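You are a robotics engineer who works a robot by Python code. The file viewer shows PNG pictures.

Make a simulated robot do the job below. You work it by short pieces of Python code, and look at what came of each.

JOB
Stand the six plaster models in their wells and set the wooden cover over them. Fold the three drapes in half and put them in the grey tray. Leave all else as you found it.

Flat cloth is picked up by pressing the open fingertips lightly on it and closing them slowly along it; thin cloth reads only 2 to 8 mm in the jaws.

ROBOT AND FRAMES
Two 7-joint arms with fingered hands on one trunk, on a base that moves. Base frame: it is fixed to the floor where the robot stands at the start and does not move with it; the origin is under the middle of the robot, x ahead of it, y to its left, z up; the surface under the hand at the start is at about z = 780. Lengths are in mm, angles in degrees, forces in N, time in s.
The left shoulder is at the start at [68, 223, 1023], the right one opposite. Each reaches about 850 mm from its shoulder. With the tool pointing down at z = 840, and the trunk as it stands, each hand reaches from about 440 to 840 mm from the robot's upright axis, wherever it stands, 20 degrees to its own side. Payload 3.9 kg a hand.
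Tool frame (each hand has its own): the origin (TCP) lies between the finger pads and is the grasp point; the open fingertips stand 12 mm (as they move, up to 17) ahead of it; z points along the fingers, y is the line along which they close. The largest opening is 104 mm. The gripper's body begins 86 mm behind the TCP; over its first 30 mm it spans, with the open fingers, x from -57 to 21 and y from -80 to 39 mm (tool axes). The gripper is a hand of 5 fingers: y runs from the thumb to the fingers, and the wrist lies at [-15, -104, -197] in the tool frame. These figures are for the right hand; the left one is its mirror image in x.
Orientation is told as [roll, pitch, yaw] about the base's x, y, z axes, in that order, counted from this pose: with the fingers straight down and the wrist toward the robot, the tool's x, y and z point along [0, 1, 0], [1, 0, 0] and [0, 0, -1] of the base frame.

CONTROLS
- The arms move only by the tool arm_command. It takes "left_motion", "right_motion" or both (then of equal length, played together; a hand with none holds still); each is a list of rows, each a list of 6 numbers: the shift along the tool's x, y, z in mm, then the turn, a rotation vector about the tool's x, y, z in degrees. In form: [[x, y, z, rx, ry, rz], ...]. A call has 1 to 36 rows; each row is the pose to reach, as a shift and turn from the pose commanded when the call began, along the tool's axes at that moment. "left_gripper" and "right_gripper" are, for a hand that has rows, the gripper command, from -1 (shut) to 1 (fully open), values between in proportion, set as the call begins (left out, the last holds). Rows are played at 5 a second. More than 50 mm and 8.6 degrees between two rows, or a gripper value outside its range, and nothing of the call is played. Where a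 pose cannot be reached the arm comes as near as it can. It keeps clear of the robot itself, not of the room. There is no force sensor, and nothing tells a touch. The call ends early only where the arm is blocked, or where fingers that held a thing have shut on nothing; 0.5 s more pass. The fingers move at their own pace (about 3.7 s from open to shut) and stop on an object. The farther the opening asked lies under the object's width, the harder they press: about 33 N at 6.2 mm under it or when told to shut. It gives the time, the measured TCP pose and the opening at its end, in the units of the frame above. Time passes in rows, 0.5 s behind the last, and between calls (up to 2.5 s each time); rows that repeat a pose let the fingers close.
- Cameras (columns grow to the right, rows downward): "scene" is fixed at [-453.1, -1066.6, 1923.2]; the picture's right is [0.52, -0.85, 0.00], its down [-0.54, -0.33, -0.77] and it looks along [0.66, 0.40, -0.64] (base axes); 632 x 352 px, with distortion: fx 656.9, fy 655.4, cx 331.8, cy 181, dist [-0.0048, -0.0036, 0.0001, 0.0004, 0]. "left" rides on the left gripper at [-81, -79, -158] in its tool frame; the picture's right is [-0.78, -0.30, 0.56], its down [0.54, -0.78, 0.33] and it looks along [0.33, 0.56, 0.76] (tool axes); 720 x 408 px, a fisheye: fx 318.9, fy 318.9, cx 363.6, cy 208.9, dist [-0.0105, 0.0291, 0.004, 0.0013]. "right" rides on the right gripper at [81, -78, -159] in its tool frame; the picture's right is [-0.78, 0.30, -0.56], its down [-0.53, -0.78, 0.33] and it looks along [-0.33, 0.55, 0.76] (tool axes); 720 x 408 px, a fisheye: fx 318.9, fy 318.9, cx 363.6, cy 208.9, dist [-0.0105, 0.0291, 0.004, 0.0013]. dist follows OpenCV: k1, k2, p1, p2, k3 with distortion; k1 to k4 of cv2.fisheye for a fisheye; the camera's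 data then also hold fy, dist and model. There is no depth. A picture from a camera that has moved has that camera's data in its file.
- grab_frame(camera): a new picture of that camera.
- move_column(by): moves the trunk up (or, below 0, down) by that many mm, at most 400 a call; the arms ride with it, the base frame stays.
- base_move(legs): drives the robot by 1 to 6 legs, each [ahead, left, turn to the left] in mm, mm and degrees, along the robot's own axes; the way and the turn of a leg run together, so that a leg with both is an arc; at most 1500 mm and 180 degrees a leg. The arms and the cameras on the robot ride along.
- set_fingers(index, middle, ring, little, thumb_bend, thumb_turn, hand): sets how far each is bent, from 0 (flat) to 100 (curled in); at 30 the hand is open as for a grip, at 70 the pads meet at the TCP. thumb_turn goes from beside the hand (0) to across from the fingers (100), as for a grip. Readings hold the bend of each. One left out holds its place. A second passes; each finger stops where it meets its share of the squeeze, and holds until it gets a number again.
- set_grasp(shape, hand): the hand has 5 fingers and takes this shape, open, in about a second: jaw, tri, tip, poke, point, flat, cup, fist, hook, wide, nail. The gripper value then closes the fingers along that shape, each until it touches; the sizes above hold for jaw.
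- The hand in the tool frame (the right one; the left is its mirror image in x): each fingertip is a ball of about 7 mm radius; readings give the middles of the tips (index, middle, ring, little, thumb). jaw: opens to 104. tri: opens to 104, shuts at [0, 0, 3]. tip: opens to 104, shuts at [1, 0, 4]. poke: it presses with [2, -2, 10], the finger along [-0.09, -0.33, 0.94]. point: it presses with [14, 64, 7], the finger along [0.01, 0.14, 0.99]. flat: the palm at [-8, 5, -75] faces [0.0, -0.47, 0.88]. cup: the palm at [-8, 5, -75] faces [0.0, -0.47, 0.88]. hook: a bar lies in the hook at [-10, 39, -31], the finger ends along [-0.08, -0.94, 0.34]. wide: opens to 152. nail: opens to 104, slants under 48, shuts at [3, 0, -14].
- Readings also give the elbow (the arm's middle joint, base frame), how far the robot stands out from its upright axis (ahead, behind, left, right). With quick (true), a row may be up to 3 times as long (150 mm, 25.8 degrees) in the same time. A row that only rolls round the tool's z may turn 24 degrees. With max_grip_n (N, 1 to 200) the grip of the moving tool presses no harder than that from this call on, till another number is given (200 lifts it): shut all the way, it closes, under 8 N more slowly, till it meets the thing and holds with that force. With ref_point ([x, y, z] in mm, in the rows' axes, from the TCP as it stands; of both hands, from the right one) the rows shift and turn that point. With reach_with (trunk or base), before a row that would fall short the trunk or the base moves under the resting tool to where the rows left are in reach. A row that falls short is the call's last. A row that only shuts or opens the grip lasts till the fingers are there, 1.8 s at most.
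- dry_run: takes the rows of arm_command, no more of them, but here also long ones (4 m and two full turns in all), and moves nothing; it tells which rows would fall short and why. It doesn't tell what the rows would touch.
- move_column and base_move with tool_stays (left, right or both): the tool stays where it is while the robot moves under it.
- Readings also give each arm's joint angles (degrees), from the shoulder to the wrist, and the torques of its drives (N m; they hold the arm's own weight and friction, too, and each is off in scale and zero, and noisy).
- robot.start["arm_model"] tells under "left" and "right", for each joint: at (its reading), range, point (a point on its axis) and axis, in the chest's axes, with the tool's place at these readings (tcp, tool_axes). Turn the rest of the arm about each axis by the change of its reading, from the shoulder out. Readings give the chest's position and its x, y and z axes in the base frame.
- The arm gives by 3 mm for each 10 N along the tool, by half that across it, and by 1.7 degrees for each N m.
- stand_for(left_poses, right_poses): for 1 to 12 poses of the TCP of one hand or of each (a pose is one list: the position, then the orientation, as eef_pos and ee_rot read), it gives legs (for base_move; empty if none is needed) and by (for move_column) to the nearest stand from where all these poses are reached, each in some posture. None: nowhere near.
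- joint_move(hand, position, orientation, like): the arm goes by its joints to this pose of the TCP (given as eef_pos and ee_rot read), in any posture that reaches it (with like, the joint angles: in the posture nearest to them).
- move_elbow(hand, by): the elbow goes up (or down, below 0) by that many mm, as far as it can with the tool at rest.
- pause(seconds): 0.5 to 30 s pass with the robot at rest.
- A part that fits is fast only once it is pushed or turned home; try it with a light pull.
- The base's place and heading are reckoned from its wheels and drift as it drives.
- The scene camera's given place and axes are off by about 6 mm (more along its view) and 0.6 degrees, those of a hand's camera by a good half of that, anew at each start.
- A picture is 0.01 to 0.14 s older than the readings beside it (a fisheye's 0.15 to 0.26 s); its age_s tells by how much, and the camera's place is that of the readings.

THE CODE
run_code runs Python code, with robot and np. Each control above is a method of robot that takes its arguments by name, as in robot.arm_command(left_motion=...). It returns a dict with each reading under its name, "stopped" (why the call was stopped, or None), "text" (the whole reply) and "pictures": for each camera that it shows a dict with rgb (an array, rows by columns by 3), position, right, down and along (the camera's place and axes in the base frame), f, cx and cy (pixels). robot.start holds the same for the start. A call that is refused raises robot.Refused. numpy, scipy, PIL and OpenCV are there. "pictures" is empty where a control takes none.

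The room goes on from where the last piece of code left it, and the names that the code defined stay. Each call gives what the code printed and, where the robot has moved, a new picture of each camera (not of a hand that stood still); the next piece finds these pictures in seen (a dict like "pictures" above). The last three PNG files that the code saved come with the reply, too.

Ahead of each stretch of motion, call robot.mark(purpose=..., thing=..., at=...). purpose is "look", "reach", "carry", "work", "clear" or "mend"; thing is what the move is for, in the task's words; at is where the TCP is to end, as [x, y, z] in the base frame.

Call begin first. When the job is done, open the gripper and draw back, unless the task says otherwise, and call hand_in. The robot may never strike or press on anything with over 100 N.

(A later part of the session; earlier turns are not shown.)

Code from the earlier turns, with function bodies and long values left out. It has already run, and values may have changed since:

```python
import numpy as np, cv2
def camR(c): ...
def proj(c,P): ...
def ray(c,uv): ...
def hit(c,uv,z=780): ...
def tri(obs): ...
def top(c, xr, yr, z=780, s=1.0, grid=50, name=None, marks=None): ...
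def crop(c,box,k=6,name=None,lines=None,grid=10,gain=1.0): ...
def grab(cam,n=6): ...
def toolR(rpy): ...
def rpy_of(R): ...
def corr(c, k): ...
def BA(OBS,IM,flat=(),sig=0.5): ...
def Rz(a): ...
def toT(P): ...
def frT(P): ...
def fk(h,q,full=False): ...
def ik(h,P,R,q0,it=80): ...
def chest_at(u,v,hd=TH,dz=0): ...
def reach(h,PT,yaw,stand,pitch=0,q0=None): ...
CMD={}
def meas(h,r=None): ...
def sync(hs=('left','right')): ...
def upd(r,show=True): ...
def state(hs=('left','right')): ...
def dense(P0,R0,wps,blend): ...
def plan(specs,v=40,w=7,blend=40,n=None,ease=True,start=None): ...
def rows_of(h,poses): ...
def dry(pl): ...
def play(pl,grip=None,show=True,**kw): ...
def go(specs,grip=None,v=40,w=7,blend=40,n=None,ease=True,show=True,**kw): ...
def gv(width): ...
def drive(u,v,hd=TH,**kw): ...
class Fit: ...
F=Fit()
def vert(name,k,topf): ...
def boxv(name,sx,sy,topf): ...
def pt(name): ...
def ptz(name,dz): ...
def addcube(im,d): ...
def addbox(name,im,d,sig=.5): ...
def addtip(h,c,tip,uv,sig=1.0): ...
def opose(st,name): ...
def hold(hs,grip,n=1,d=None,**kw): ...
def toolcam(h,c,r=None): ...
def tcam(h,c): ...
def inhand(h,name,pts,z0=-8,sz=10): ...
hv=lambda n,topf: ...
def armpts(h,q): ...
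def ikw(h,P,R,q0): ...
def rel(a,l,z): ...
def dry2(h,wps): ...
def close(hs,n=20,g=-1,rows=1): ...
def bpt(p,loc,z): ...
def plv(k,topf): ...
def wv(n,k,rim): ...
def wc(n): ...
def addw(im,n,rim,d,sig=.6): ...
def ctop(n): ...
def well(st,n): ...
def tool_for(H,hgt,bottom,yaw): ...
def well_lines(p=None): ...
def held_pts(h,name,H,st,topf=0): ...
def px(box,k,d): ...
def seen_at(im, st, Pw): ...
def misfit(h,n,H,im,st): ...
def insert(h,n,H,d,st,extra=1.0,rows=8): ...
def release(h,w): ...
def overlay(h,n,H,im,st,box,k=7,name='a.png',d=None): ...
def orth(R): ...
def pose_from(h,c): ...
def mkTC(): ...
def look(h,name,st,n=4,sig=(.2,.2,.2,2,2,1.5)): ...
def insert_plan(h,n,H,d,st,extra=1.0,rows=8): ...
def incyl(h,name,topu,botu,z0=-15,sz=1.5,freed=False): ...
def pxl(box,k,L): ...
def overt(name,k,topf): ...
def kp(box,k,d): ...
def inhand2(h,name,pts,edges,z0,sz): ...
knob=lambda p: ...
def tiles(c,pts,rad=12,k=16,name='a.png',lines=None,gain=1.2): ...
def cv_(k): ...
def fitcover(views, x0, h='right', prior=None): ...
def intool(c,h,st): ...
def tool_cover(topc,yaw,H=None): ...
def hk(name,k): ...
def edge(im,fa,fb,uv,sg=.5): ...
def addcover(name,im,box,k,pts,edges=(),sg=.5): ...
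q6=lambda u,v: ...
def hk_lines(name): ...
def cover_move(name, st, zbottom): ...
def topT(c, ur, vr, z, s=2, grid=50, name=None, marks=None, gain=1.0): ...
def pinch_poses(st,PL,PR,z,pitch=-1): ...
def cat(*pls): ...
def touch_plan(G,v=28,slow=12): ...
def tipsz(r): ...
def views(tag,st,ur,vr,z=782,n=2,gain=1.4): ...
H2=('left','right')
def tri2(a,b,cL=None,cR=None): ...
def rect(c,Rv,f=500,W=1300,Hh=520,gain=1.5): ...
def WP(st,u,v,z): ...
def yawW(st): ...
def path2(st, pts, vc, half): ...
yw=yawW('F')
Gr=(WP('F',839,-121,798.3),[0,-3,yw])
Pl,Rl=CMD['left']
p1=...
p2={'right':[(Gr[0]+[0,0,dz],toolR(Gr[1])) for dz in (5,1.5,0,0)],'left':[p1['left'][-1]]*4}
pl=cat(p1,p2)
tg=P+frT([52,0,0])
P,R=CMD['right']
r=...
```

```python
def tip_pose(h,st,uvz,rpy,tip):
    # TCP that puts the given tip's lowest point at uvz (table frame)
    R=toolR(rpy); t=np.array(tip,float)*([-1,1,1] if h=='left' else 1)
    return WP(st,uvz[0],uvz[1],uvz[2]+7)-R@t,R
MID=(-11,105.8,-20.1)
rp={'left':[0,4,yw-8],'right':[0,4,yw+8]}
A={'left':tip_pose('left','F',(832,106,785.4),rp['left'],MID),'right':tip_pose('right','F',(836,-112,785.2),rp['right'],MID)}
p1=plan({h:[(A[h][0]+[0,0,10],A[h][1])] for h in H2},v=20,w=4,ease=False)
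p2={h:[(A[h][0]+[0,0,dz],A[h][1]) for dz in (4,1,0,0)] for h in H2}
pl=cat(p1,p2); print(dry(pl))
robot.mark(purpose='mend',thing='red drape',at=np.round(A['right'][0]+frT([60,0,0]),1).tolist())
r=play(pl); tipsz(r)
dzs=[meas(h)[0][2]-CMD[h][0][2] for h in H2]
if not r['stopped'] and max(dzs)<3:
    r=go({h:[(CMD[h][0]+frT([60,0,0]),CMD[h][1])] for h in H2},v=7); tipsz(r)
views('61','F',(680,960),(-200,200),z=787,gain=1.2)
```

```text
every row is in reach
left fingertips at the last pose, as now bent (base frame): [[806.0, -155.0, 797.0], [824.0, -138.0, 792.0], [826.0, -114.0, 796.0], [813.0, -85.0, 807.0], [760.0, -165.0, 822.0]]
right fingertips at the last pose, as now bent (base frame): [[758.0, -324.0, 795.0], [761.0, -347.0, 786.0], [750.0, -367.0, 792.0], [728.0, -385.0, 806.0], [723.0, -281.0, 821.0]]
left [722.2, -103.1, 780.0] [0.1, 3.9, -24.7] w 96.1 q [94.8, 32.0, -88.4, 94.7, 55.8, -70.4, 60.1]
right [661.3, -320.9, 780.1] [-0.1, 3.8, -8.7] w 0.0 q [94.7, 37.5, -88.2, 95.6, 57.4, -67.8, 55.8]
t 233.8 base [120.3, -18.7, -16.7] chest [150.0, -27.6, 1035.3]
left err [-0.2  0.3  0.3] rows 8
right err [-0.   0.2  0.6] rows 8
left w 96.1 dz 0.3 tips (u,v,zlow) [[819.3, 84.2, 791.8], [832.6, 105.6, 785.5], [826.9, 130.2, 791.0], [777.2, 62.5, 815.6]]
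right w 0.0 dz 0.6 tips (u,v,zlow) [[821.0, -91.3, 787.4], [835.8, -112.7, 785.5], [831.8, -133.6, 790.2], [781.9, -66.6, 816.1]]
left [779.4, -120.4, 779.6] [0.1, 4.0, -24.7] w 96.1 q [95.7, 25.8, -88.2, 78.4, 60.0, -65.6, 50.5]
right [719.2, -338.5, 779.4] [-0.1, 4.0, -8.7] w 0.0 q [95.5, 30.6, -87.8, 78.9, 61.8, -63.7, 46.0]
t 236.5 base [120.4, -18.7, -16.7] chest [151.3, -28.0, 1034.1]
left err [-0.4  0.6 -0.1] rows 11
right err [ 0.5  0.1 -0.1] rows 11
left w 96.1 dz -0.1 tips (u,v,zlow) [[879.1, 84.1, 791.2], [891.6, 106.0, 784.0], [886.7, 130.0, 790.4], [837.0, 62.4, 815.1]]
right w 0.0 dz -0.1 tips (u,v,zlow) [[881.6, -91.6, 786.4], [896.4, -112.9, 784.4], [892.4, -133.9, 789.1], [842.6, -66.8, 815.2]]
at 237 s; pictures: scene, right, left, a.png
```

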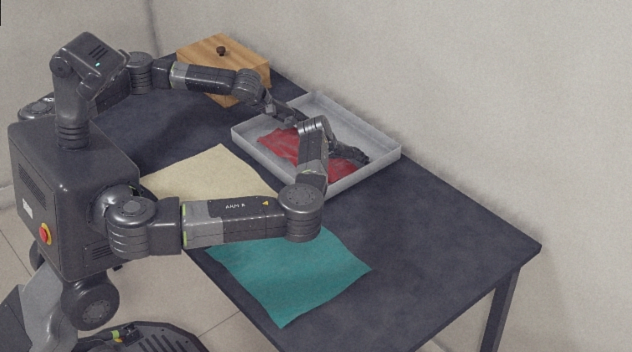

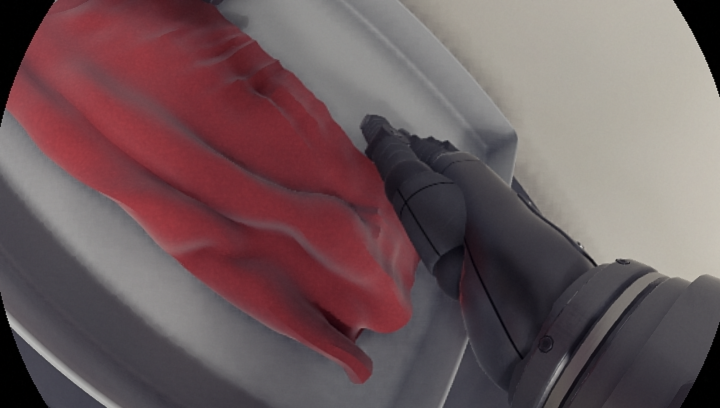

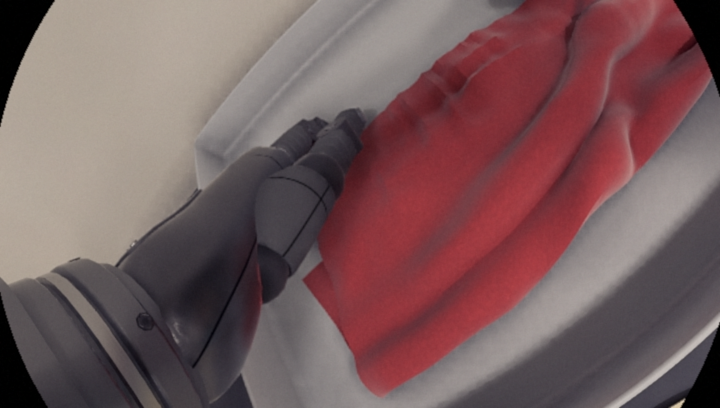

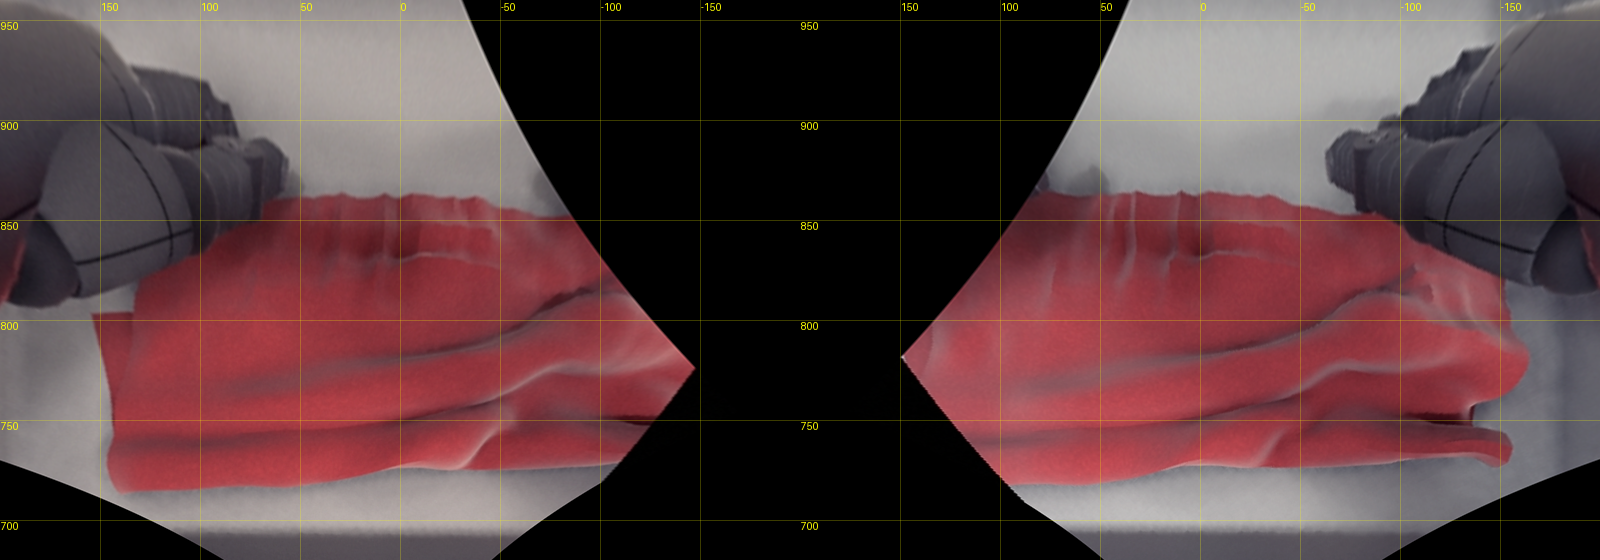

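```python
A={'left':tip_pose('left','F',(836,104,782.6),rp['left'],MID),'right':tip_pose('right','F',(829,-114,782.6),rp['right'],MID)}
p1=plan({h:[(CMD[h][0]+frT([-12,0,14]),CMD[h][1]),(A[h][0]+frT([4,0,16]),A[h][1]),(A[h][0]+[0,0,6],A[h][1])] for h in H2},v=16,w=4,blend=8,ease=False)
p2={h:[(A[h][0]+[0,0,dz],A[h][1]) for dz in (2,0,0)] for h in H2}
robot.mark(purpose='mend',thing='red drape',at=np.round(A['right'][0]+frT([72,10,0]),1).tolist())
r=play(cat(p1,p2)); tipsz(r); print([r[h+'_fingertips'][1] for h in H2])
dzs=[meas(h)[0][2]-CMD[h][0][2] for h in H2]
if not r['stopped'] and max(dzs)<4:
    r=go({h:[(CMD[h][0]+frT([72,10,0]),CMD[h][1])] for h in H2},v=7); tipsz(r); print([r[h+'_fingertips'][1] for h in H2])
views('62','F',(680,960),(-200,200),z=786,gain=1.2)
S62=grab('scene',3); crop(S62,(200,70,410,215),6,'b.png',grid=0,gain=1.2)
```

```text
left [725.8, -106.2, 777.3] [0.1, 3.8, -24.7] w 96.1 q [94.6, 31.3, -88.2, 93.6, 55.6, -70.1, 59.8]
right [654.5, -320.7, 778.2] [-0.1, 3.4, -8.8] w 0.0 q [95.1, 38.6, -89.0, 97.7, 56.7, -67.7, 57.4]
t 238.8 base [120.3, -18.7, -16.7] chest [150.1, -27.8, 1034.1]
left err [0.2 0.3 0.4] rows 8
right err [0.4 0.3 1.3] rows 8
left w 96.1 dz 0.4 tips (u,v,zlow) [[823.6, 82.3, 789.2], [837.2, 103.4, 785.3], [831.2, 128.3, 788.5], [781.5, 60.6, 813.0]]
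right w 0.0 dz 1.3 tips (u,v,zlow) [[814.4, -93.3, 786.2], [830.2, -114.3, 785.2], [825.1, -135.6, 789.0], [775.1, -68.5, 814.6]]
[[10.3, 107.0, -22.1], [-11.6, 106.7, -20.3]]
left [796.7, -118.2, 777.8] [0.1, 3.5, -24.8] w 96.1 q [94.7, 24.8, -86.9, 73.8, 60.1, -64.0, 46.8]
right [726.3, -332.2, 779.0] [0.0, 3.5, -8.8] w 0.0 q [95.6, 28.9, -88.3, 76.9, 61.7, -62.9, 46.2]
t 241.9 base [120.3, -18.7, -16.7] chest [149.5, -27.5, 1034.7]
left err [-0.7 -0.2  0.9] rows 13
right err [0.5 0.3 2.1] rows 13
left w 96.1 dz 0.9 tips (u,v,zlow) [[894.8, 91.0, 790.3], [908.5, 113.0, 784.2], [902.5, 137.0, 789.5], [852.5, 69.4, 813.8]]
right w 0.0 dz 2.1 tips (u,v,zlow) [[886.6, -84.0, 788.3], [902.3, -104.7, 785.7], [897.2, -126.0, 789.5], [847.3, -58.9, 815.3]]
[[11.2, 107.0, -19.9], [-11.6, 106.7, -20.3]]
at 242 s; pictures: scene, right, left, a.png, b.png
```

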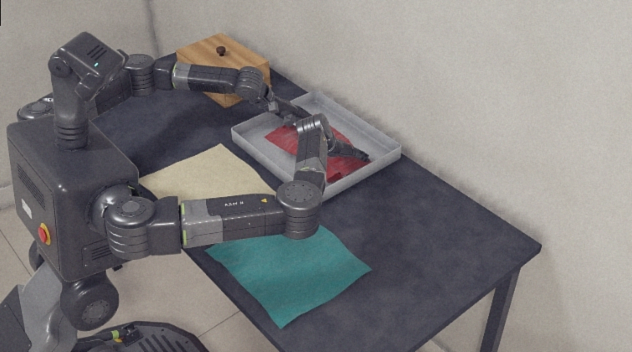

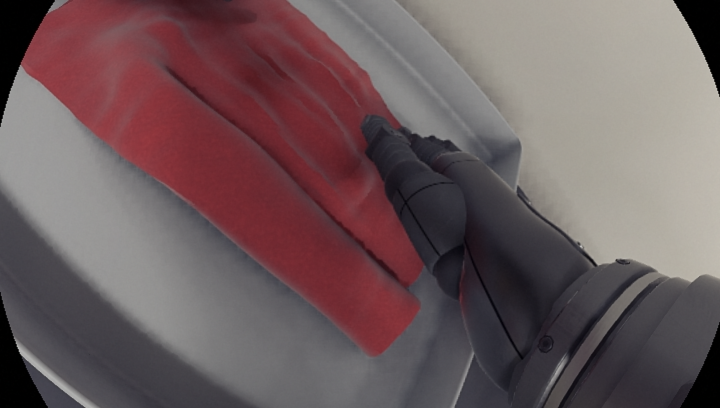

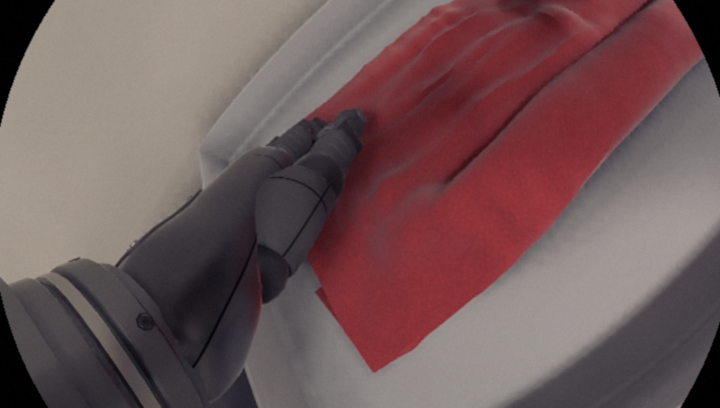

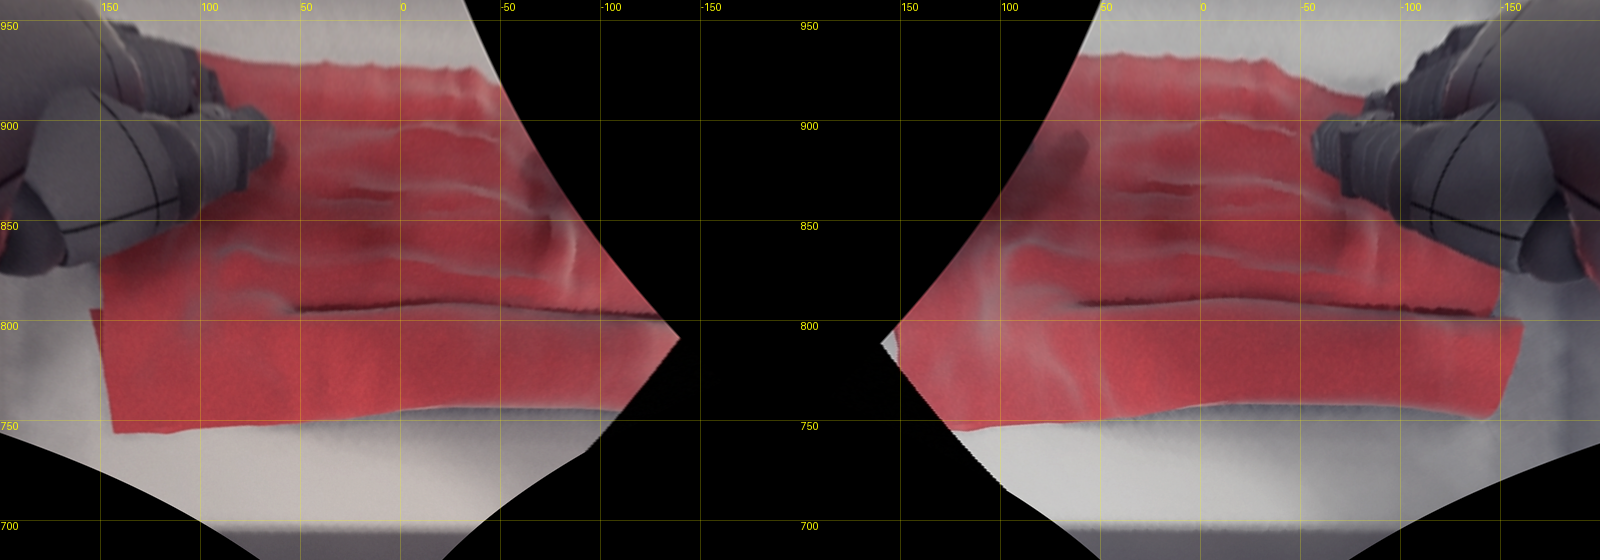

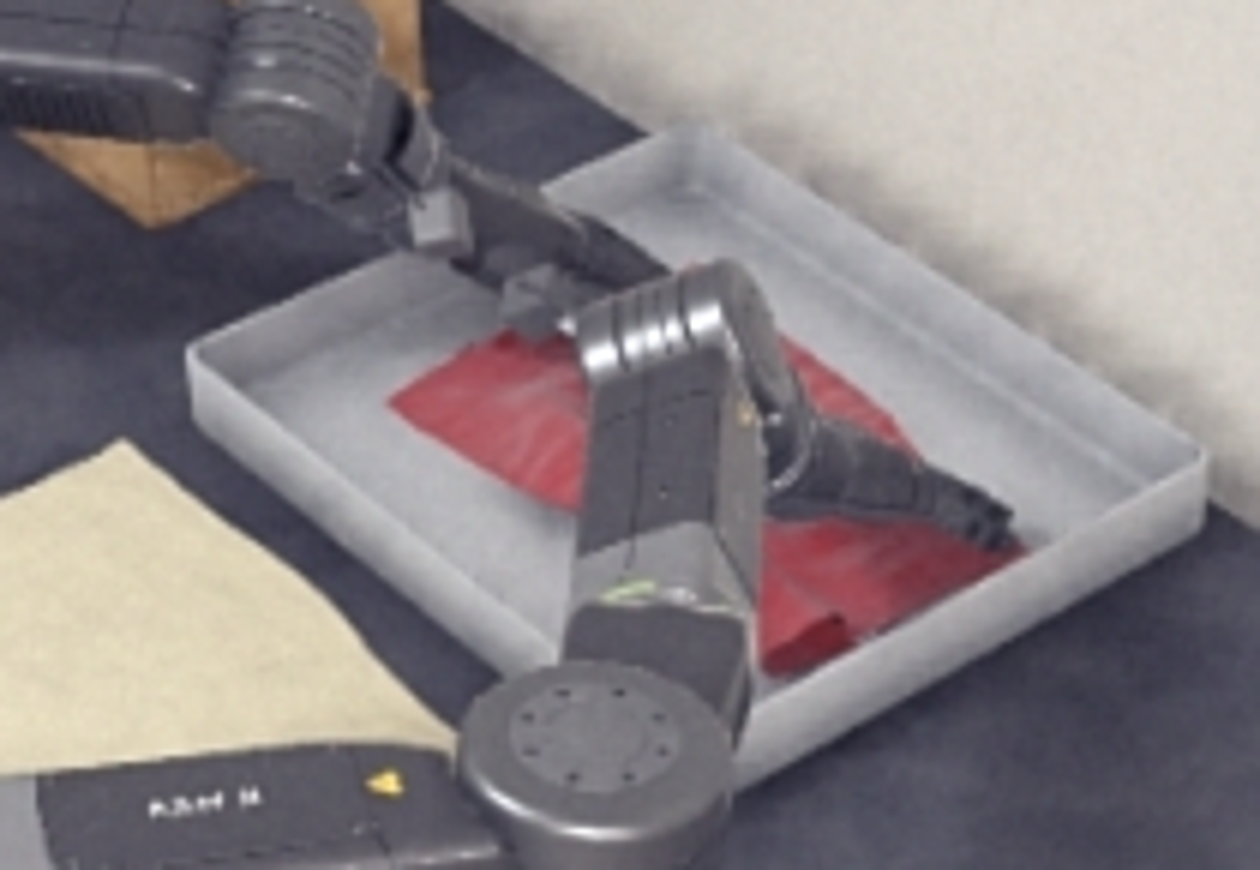

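```python
A=tip_pose('right','F',(878,-110,782.4),rp['right'],MID)
p1=plan({'right':[(CMD['right'][0]+frT([-6,0,13]),A[1]),(A[0]+frT([2,0,13]),A[1]),(A[0]+[0,0,5],A[1])]},v=14,w=4,blend=6,ease=False)
p2={'right':[(A[0]+[0,0,dz],A[1]) for dz in (1.5,0,0)]}
p3=plan({'right':[(A[0]+frT([46,0,0]),A[1])]},v=7,start={'right':A})
robot.mark(purpose='mend',thing='red drape',at=np.round(p3['right'][-1][0],1).tolist())
r=play(cat(p1,p2,p3)); tipsz(r)
views('63','F',(700,980),(-200,200),z=786,gain=1.2)
S63=grab('scene',3); crop(S63,(200,70,410,215),6,'b.png',grid=0,gain=1.2)
```

```text
right [746.9, -343.8, 779.1] [-0.1, 3.2, -8.6] w 0.0 q [94.8, 26.5, -86.4, 69.9, 62.7, -61.5, 40.9]
t 245.5 base [120.3, -18.7, -16.7] chest [149.8, -27.4, 1034.6]
right err [0.8 0.9 2.4] rows 15
left w 96.1 dz 1.1 tips (u,v,zlow) [[895.7, 91.6, 790.5], [909.3, 113.6, 784.4], [903.3, 137.6, 789.7], [853.4, 69.9, 814.0]]
right w 0.0 dz 2.4 tips (u,v,zlow) [[909.1, -89.1, 787.9], [924.1, -109.9, 785.5], [920.2, -130.8, 790.2], [870.0, -63.9, 815.7]]
at 246 s; pictures: scene, right, a.png, b.png
```

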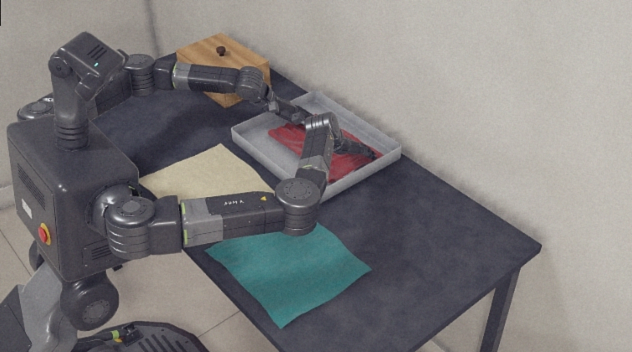

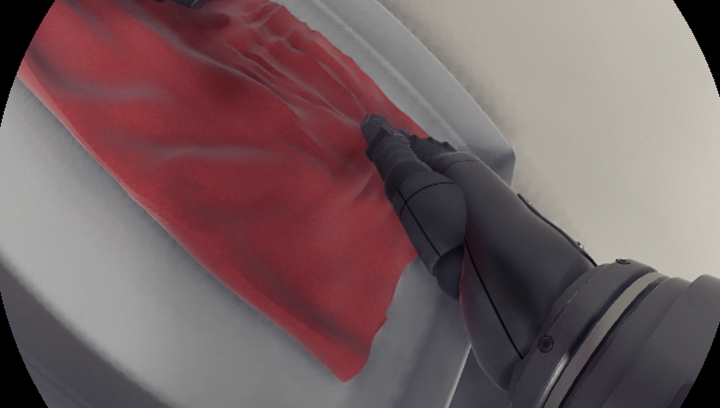

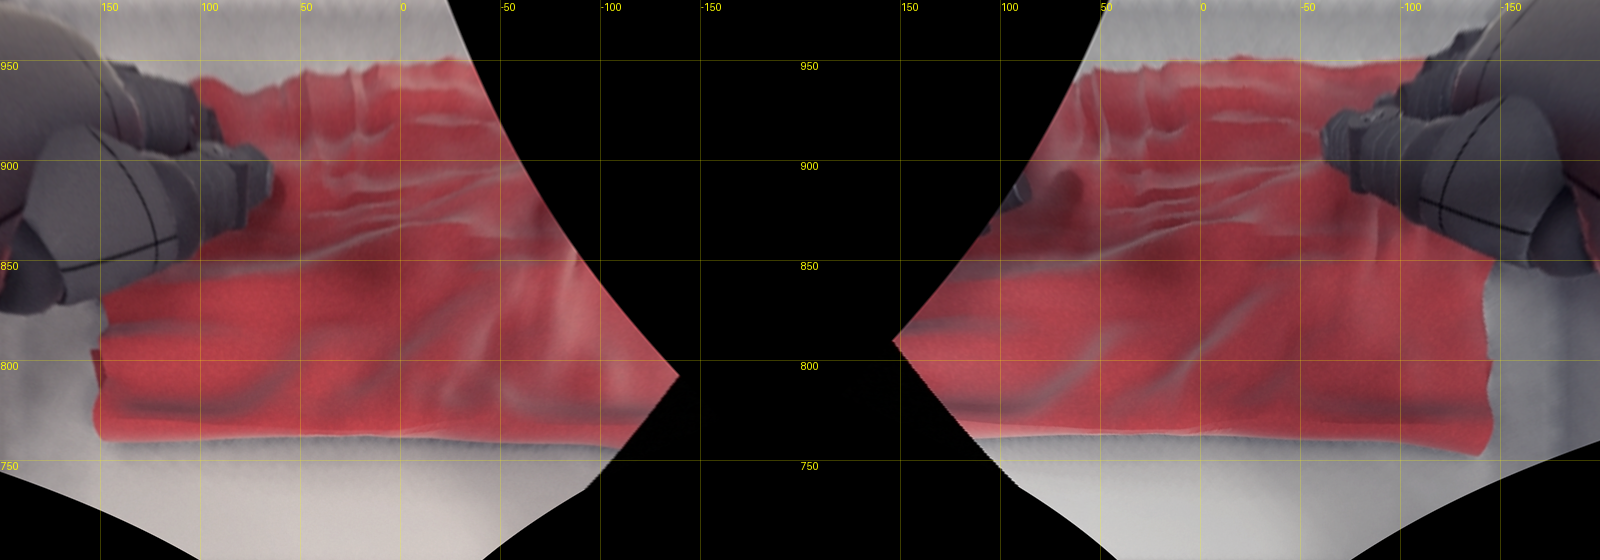

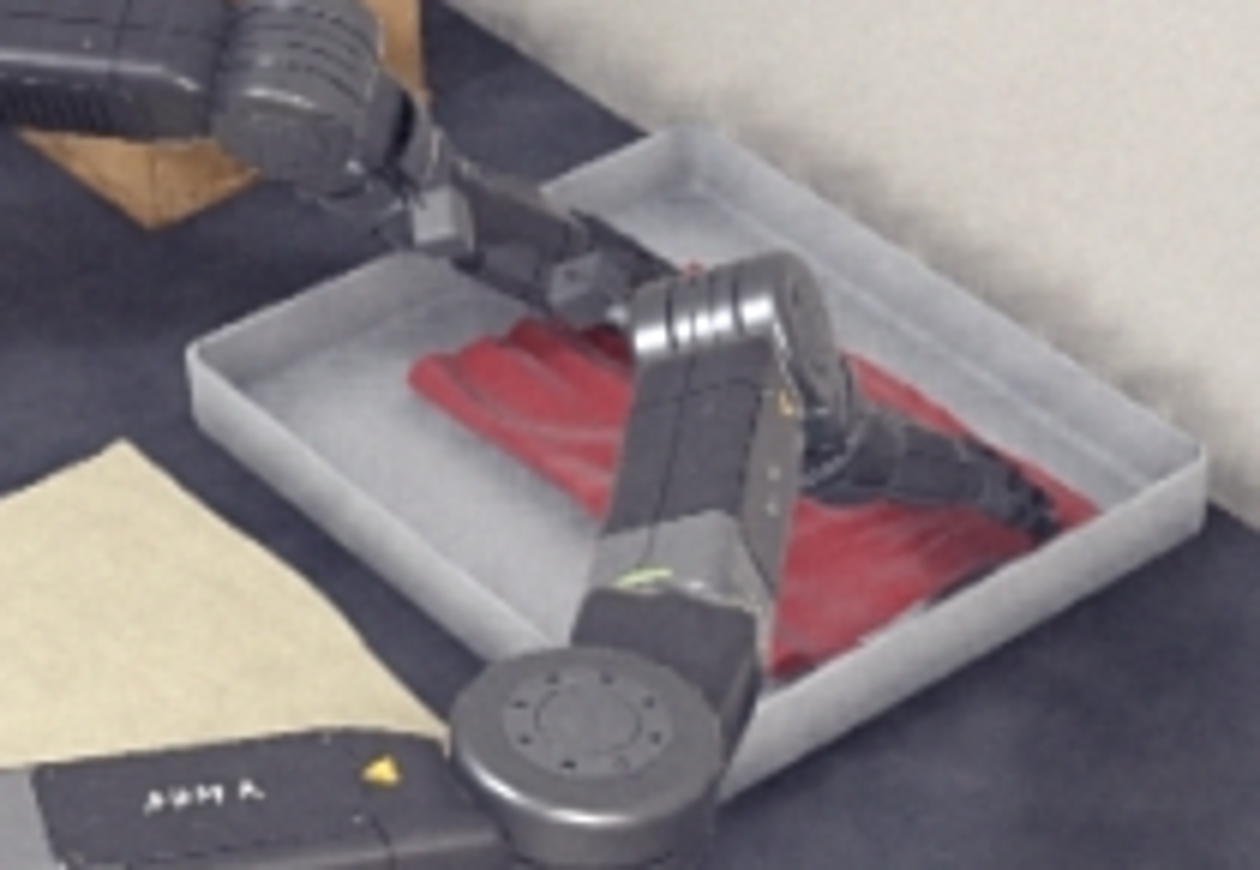

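```python
robot.mark(purpose='mend',thing='red drape',at=np.round(WP('F',821,-118,850),1).tolist())
Pl,Rl=CMD['left']; Pr,Rr=CMD['right']
p1=plan({'left':[(Pl+frT([14,0,0]),Rl)],'right':[(Pr+[0,0,.01],Rr)]},v=5,ease=False)
st_={h:p1[h][-1] for h in H2}
p2=plan({'left':[(st_['left'][0]+[0,0,22],Rl),(WP('F',819,128,850),[0,1.1,yw])],'right':[(Pr+[0,0,22],Rr),(WP('F',820,-118,850),[0,1.1,yw])]},v=22,w=4,blend=12,start=st_)
r=play(cat(p1,p2))
for h in H2: r=upd(robot.set_grasp(shape='jaw',hand=h),[h])
tipsz(r)
views('64','F',(700,980),(-200,200),z=786,gain=1.2,n=2)
views('65','F',(700,980),(-200,200),z=786,gain=1.2,n=3)
```

```text
left [818.5, -112.9, 849.9] [0.1, 1.2, -16.9] w 96.1 q [101.4, 23.9, -85.1, 72.1, 60.8, -71.0, 51.7]
right [749.2, -349.0, 849.9] [-0.2, 1.4, -16.8] w 0.0 q [101.9, 26.6, -85.8, 72.6, 62.2, -70.0, 49.8]
t 247.7 base [120.3, -18.7, -16.7] chest [151.6, -28.0, 1034.0]
left err [ 0.5  0.4 -0.1] rows 9
right err [ 0.8  0.2 -0.1] rows 9
left [818.2, -112.9, 849.7] [0.1, 1.2, -16.9] w 97.3 q [101.4, 23.9, -85.1, 72.2, 60.8, -71.0, 51.7]
t 248.6 base [120.3, -18.7, -16.7] chest [151.6, -28.0, 1034.0]
right [749.1, -349.1, 849.6] [-0.3, 1.4, -16.8] w 98.8 q [101.8, 26.6, -85.8, 72.6, 62.2, -70.0, 49.7]
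t 249.6 base [120.3, -18.7, -16.7] chest [151.6, -28.0, 1034.0]
left w 101.8 dz -0.4 tips (u,v,zlow) [[878.1, 122.1, 838.1], [877.9, 138.7, 837.5], [879.5, 156.2, 841.2], [759.0, 129.0, 841.3]]
right w 98.8 dz -0.4 tips (u,v,zlow) [[877.6, -111.5, 837.9], [881.8, -129.5, 838.5], [886.3, -145.9, 843.2], [768.3, -108.2, 839.6]]
at 250 s; pictures: scene, right, left, a.png
```

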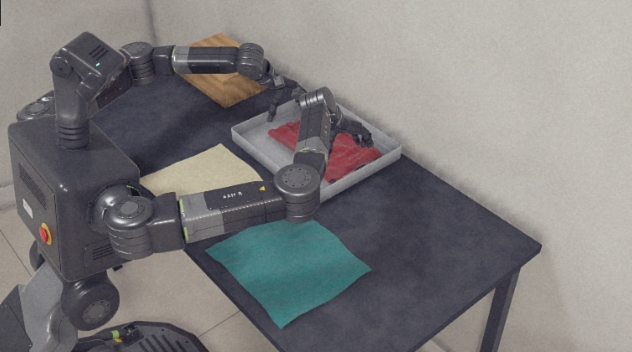

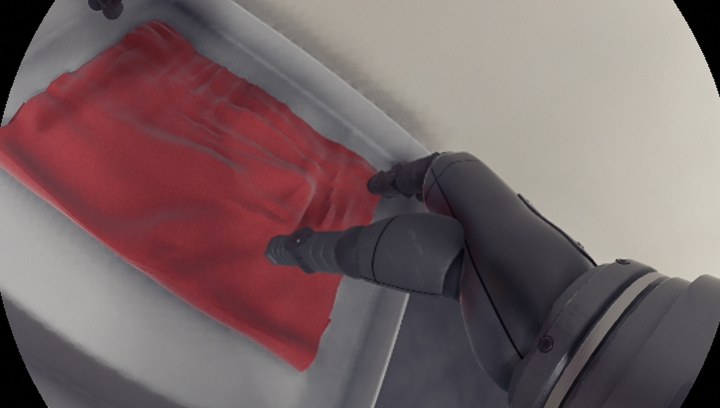

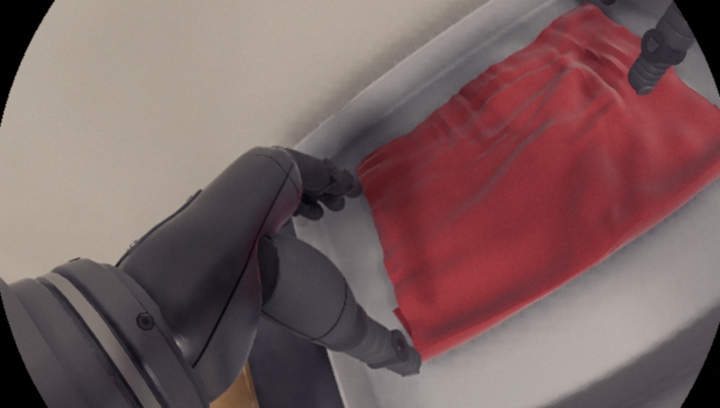

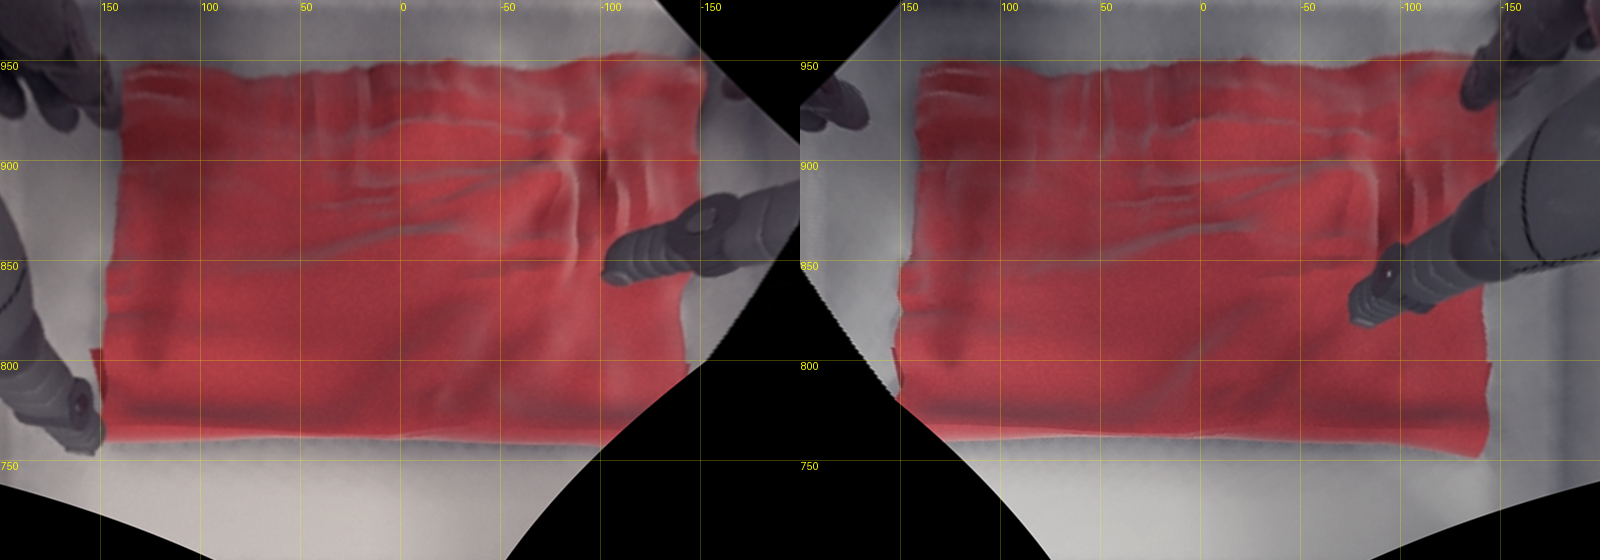

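```python
G={'left':(WP('F',818,127,795.7),[0,1.1,yw]),'right':(WP('F',822,-117,795.9),[0,1.1,yw])}
p1=plan({h:[(G[h][0]+[0,0,10],G[h][1])] for h in H2},v=7.5,ease=False)
p2={h:[(G[h][0]+[0,0,dz],toolR(G[h][1])) for dz in (5,2,0,0)] for h in H2}
robot.mark(purpose='mend',thing='red drape',at=np.round(G['right'][0],1).tolist())
r=play(cat(p1,p2),grip={h:gv(73) for h in H2}); tipsz(r)
views('66','F',(700,980),(-200,200),z=786,gain=1.3)
```

```text
left [816.9, -114.0, 797.5] [0.1, 0.8, -16.4] w 73.0 q [96.9, 23.7, -87.9, 72.2, 56.8, -66.2, 55.2]
right [751.3, -348.7, 798.2] [0.0, 1.0, -16.8] w 73.3 q [97.2, 26.3, -88.1, 71.6, 58.8, -64.5, 52.0]
t 252.2 base [120.3, -18.7, -16.7] chest [149.9, -27.5, 1035.1]
left err [ 0.1 -0.   1.8] rows 10
right err [0.7 0.1 2.3] rows 10
left w 73.0 dz 1.8 tips (u,v,zlow) [[861.8, 120.9, 786.6], [861.7, 137.6, 785.5], [862.2, 155.0, 790.3], [773.8, 127.0, 788.0]]
right w 73.3 dz 2.3 tips (u,v,zlow) [[866.4, -110.6, 787.0], [865.9, -126.8, 786.9], [867.9, -143.6, 790.1], [778.5, -116.4, 789.4]]
at 252 s; pictures: scene, right, left, a.png
```

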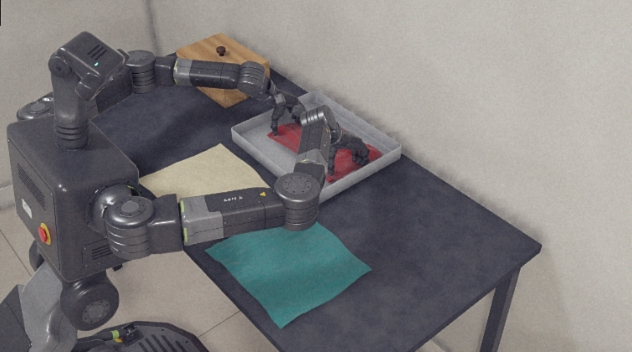

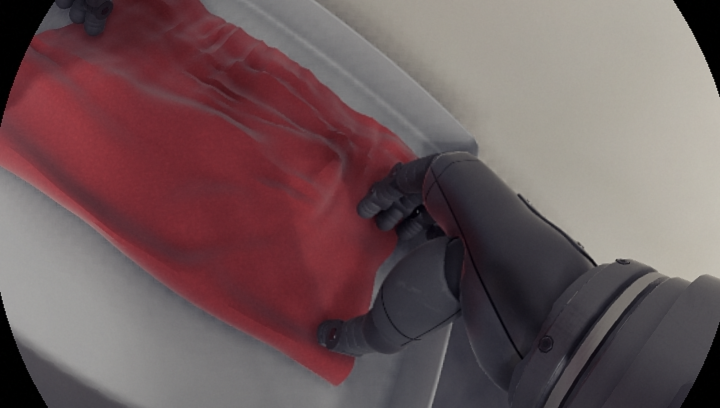

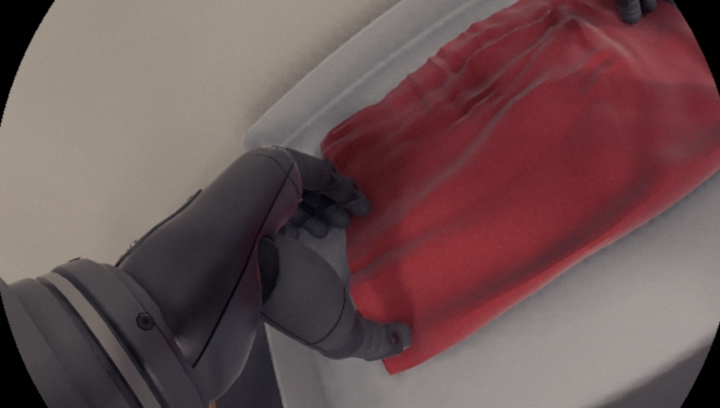

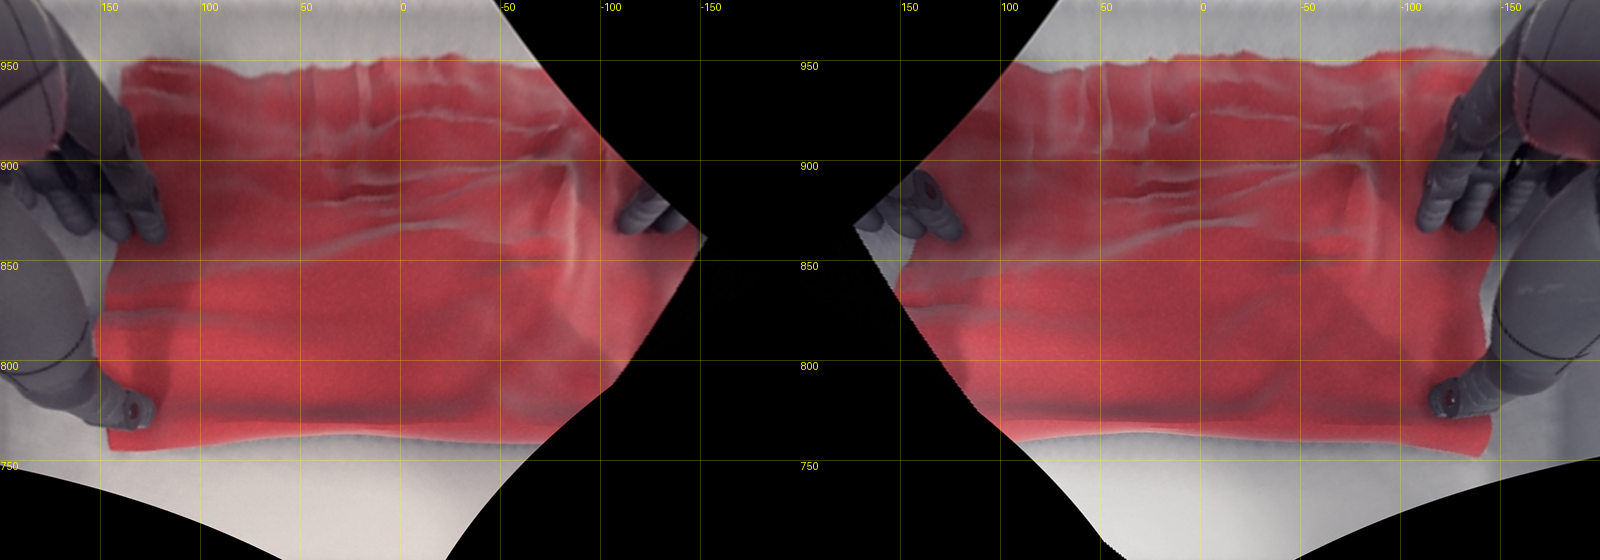

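```python
rows={'left':[(CMD['left'][0]+[0,0,.3],CMD['left'][1])]*16,
      'right':[(CMD['right'][0]+[0,0,-.1],toolR([0,2.0,yw]))]*5+[(CMD['right'][0]+[0,0,-.1],toolR([0,1.3,yw]))]*11}
robot.mark(purpose='work',thing='red drape',at=np.round(G['right'][0],1).tolist())
r=play(rows,grip={h:-1 for h in H2},max_grip_n=30); tipsz(r); print([r[h+'_fingertips'] for h in H2])
views('67','F',(700,980),(-200,200),z=786,gain=1.3)
crop(F.cam('L67'),(330,150,520,380),5,'b.png',grid=0,gain=1.7); crop(F.cam('R67'),(220,150,410,380),5,'c.png',grid=0,gain=2)
```

```text
left [816.4, -113.9, 797.0] [0.1, 1.1, -16.5] w 10.3 q [97.0, 23.7, -87.8, 72.1, 57.2, -66.4, 54.9]
right [751.5, -349.1, 797.9] [-0.2, 1.1, -16.8] w 23.6 q [97.3, 26.2, -88.1, 71.6, 58.7, -64.7, 51.9]
t 255.9 base [120.4, -18.7, -16.7] chest [150.1, -27.7, 1035.0]
left err [-0.4  0.1  1. ] rows 16
right err [ 0.9 -0.3  2.1] rows 16
left w 10.3 dz 1.0 tips (u,v,zlow) [[844.2, 120.6, 786.6], [827.8, 138.5, 785.6], [830.2, 155.3, 790.6], [825.0, 123.9, 791.4]]
right w 23.6 dz 2.1 tips (u,v,zlow) [[849.4, -109.3, 785.3], [865.9, -128.0, 787.5], [823.0, -144.2, 789.4], [820.3, -116.6, 787.7]]
[[[-6.4, 26.6, 2.9], [11.5, 10.3, 4.2], [28.3, 12.6, -0.8], [43.5, 13.8, -11.7], [-3.1, 7.3, -1.5]], [[7.7, 26.5, 5.1], [-10.9, 43.0, 2.6], [-27.2, 0.1, 1.6], [-43.2, 1.5, -12.3], [0.4, -2.6, 3.2]]]
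at 256 s; pictures: scene, right, left, a.png, b.png, c.png
```

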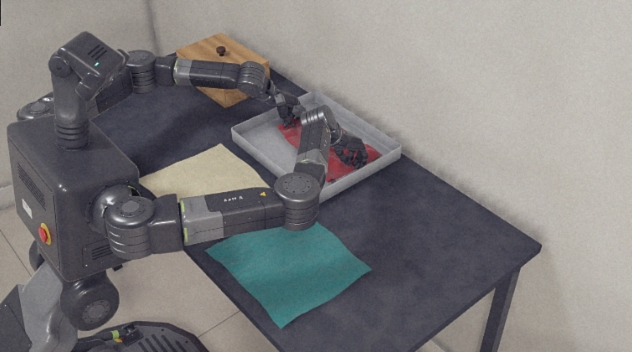

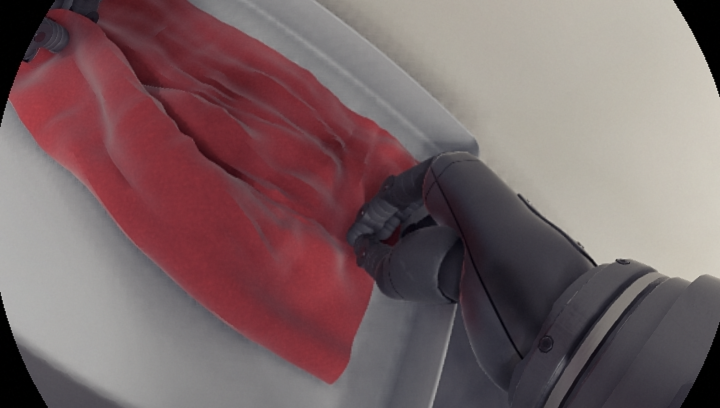

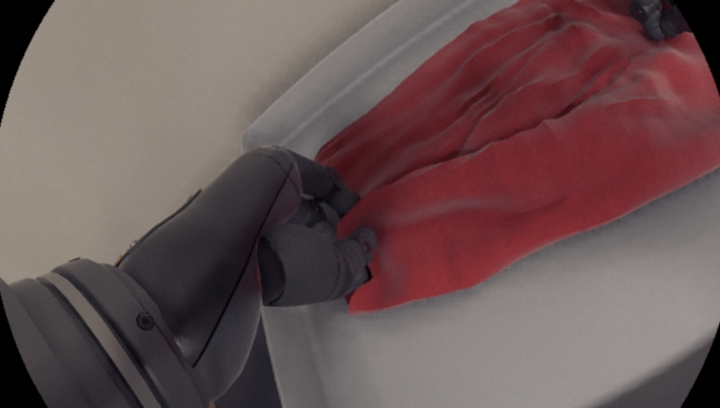

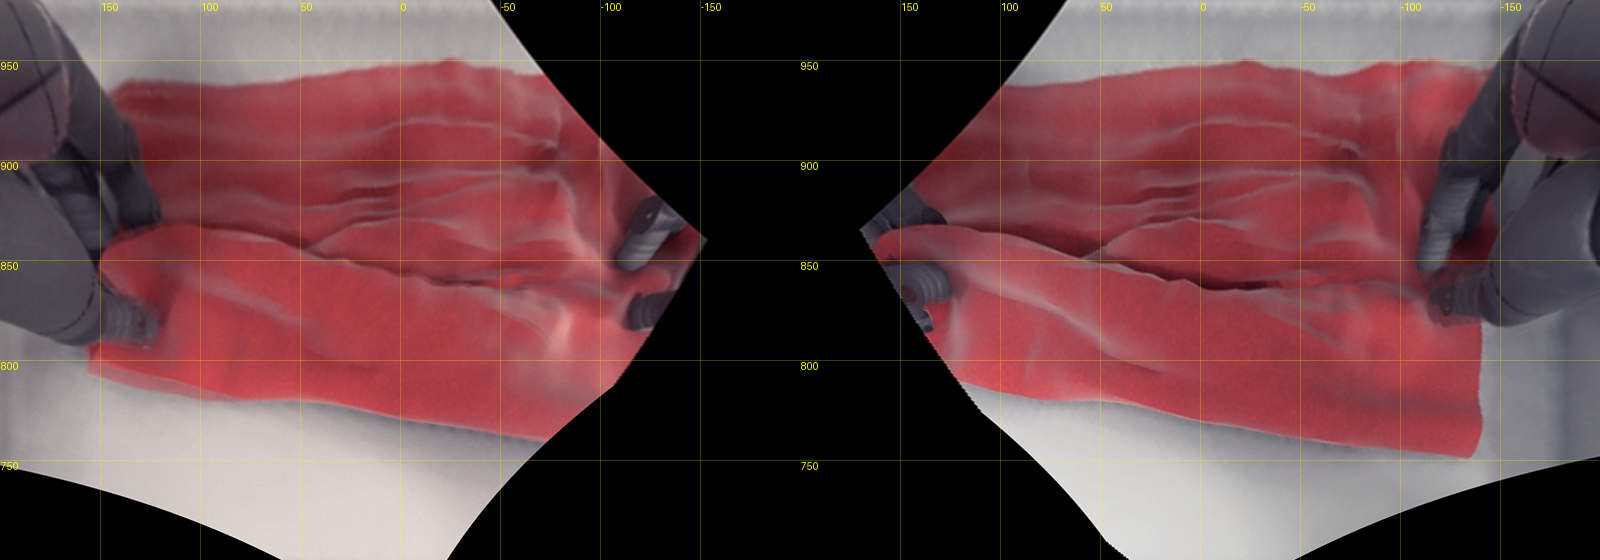

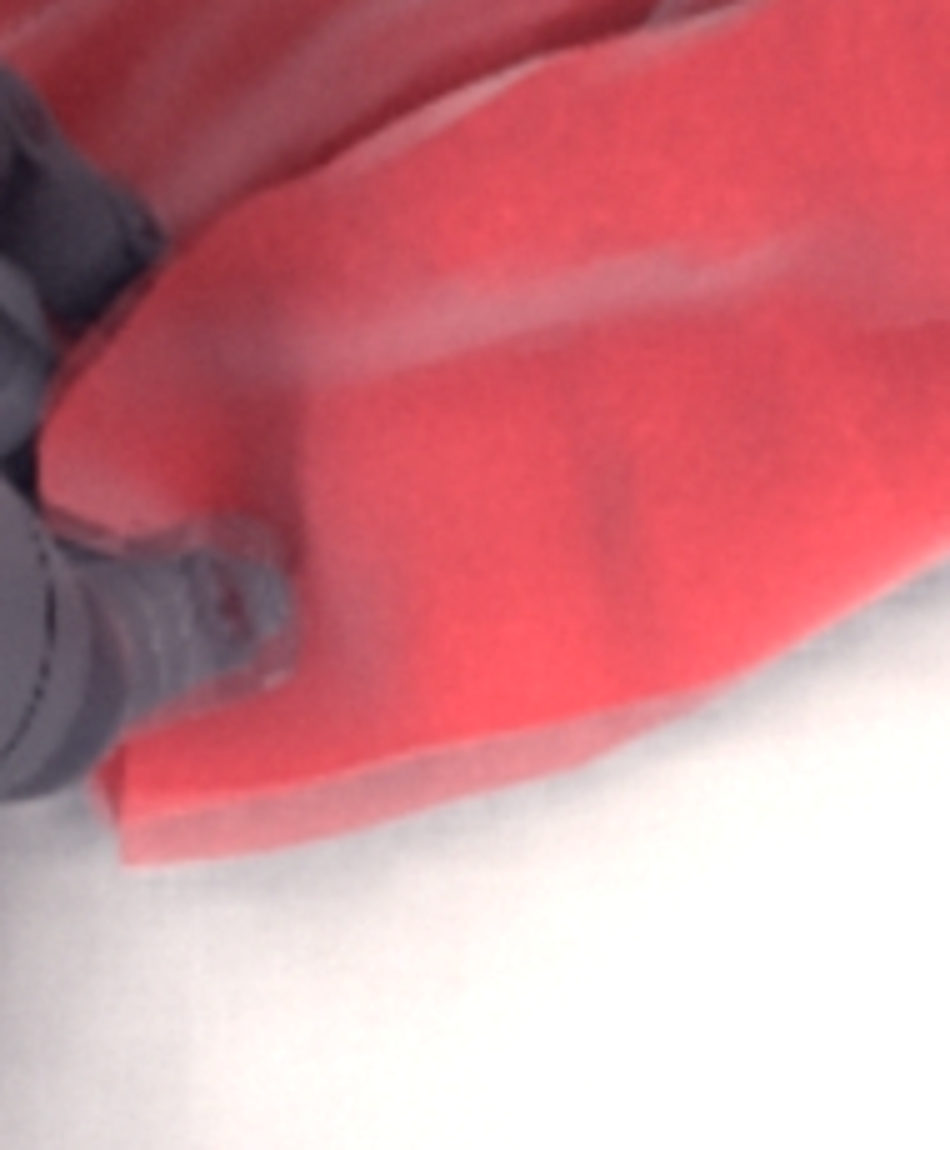

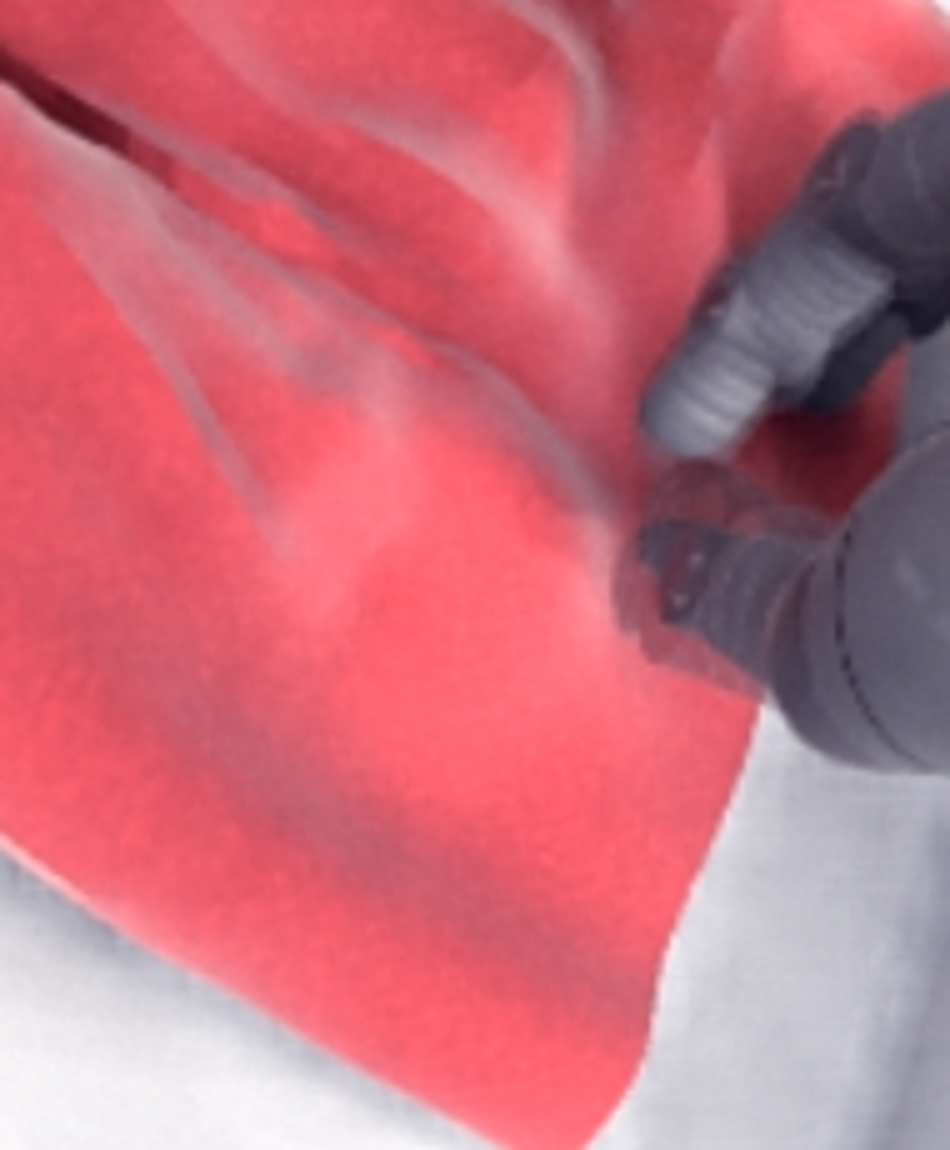

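```python
r=upd(robot.pause(seconds=1.0),H2); tipsz(r); print([r[h+'_fingertips'] for h in H2])
views('68','F',(700,980),(-200,200),z=786,gain=1.3)
crop(F.cam('L68'),(330,150,520,380),5,'b.png',grid=0,gain=1.7); crop(F.cam('R68'),(220,150,410,380),5,'c.png',grid=0,gain=2)
```

```text
left [815.6, -113.6, 797.5] [0.0, 1.1, -16.5] w 6.1 q [96.9, 23.8, -87.8, 72.2, 57.1, -66.4, 55.1]
right [752.0, -349.3, 798.5] [0.1, 1.0, -16.7] w 0.4 q [97.2, 26.2, -88.0, 71.3, 59.0, -64.4, 51.6]
t 257.6 base [120.3, -18.7, -16.7] chest [149.6, -27.4, 1035.1]
left w 6.1 dz 1.5 tips (u,v,zlow) [[843.9, 121.5, 786.0], [817.0, 136.4, 789.7], [830.5, 154.3, 789.9], [834.0, 122.1, 793.8]]
right w 0.4 dz 2.7 tips (u,v,zlow) [[830.7, -111.0, 786.1], [852.6, -127.5, 787.4], [830.8, -145.7, 791.3], [820.3, -117.9, 787.2]]
[[[-5.6, 27.2, 4.0], [9.4, 0.3, 0.8], [27.2, 13.8, 0.3], [41.7, 16.5, -12.2], [-5.0, 17.1, -3.6]], [[6.0, 7.3, 5.3], [-10.5, 29.2, 3.6], [-28.7, 7.3, 0.0], [-42.8, 5.7, -12.1], [-0.9, -3.1, 4.4]]]
at 258 s; pictures: scene, right, a.png, b.png, c.png
```

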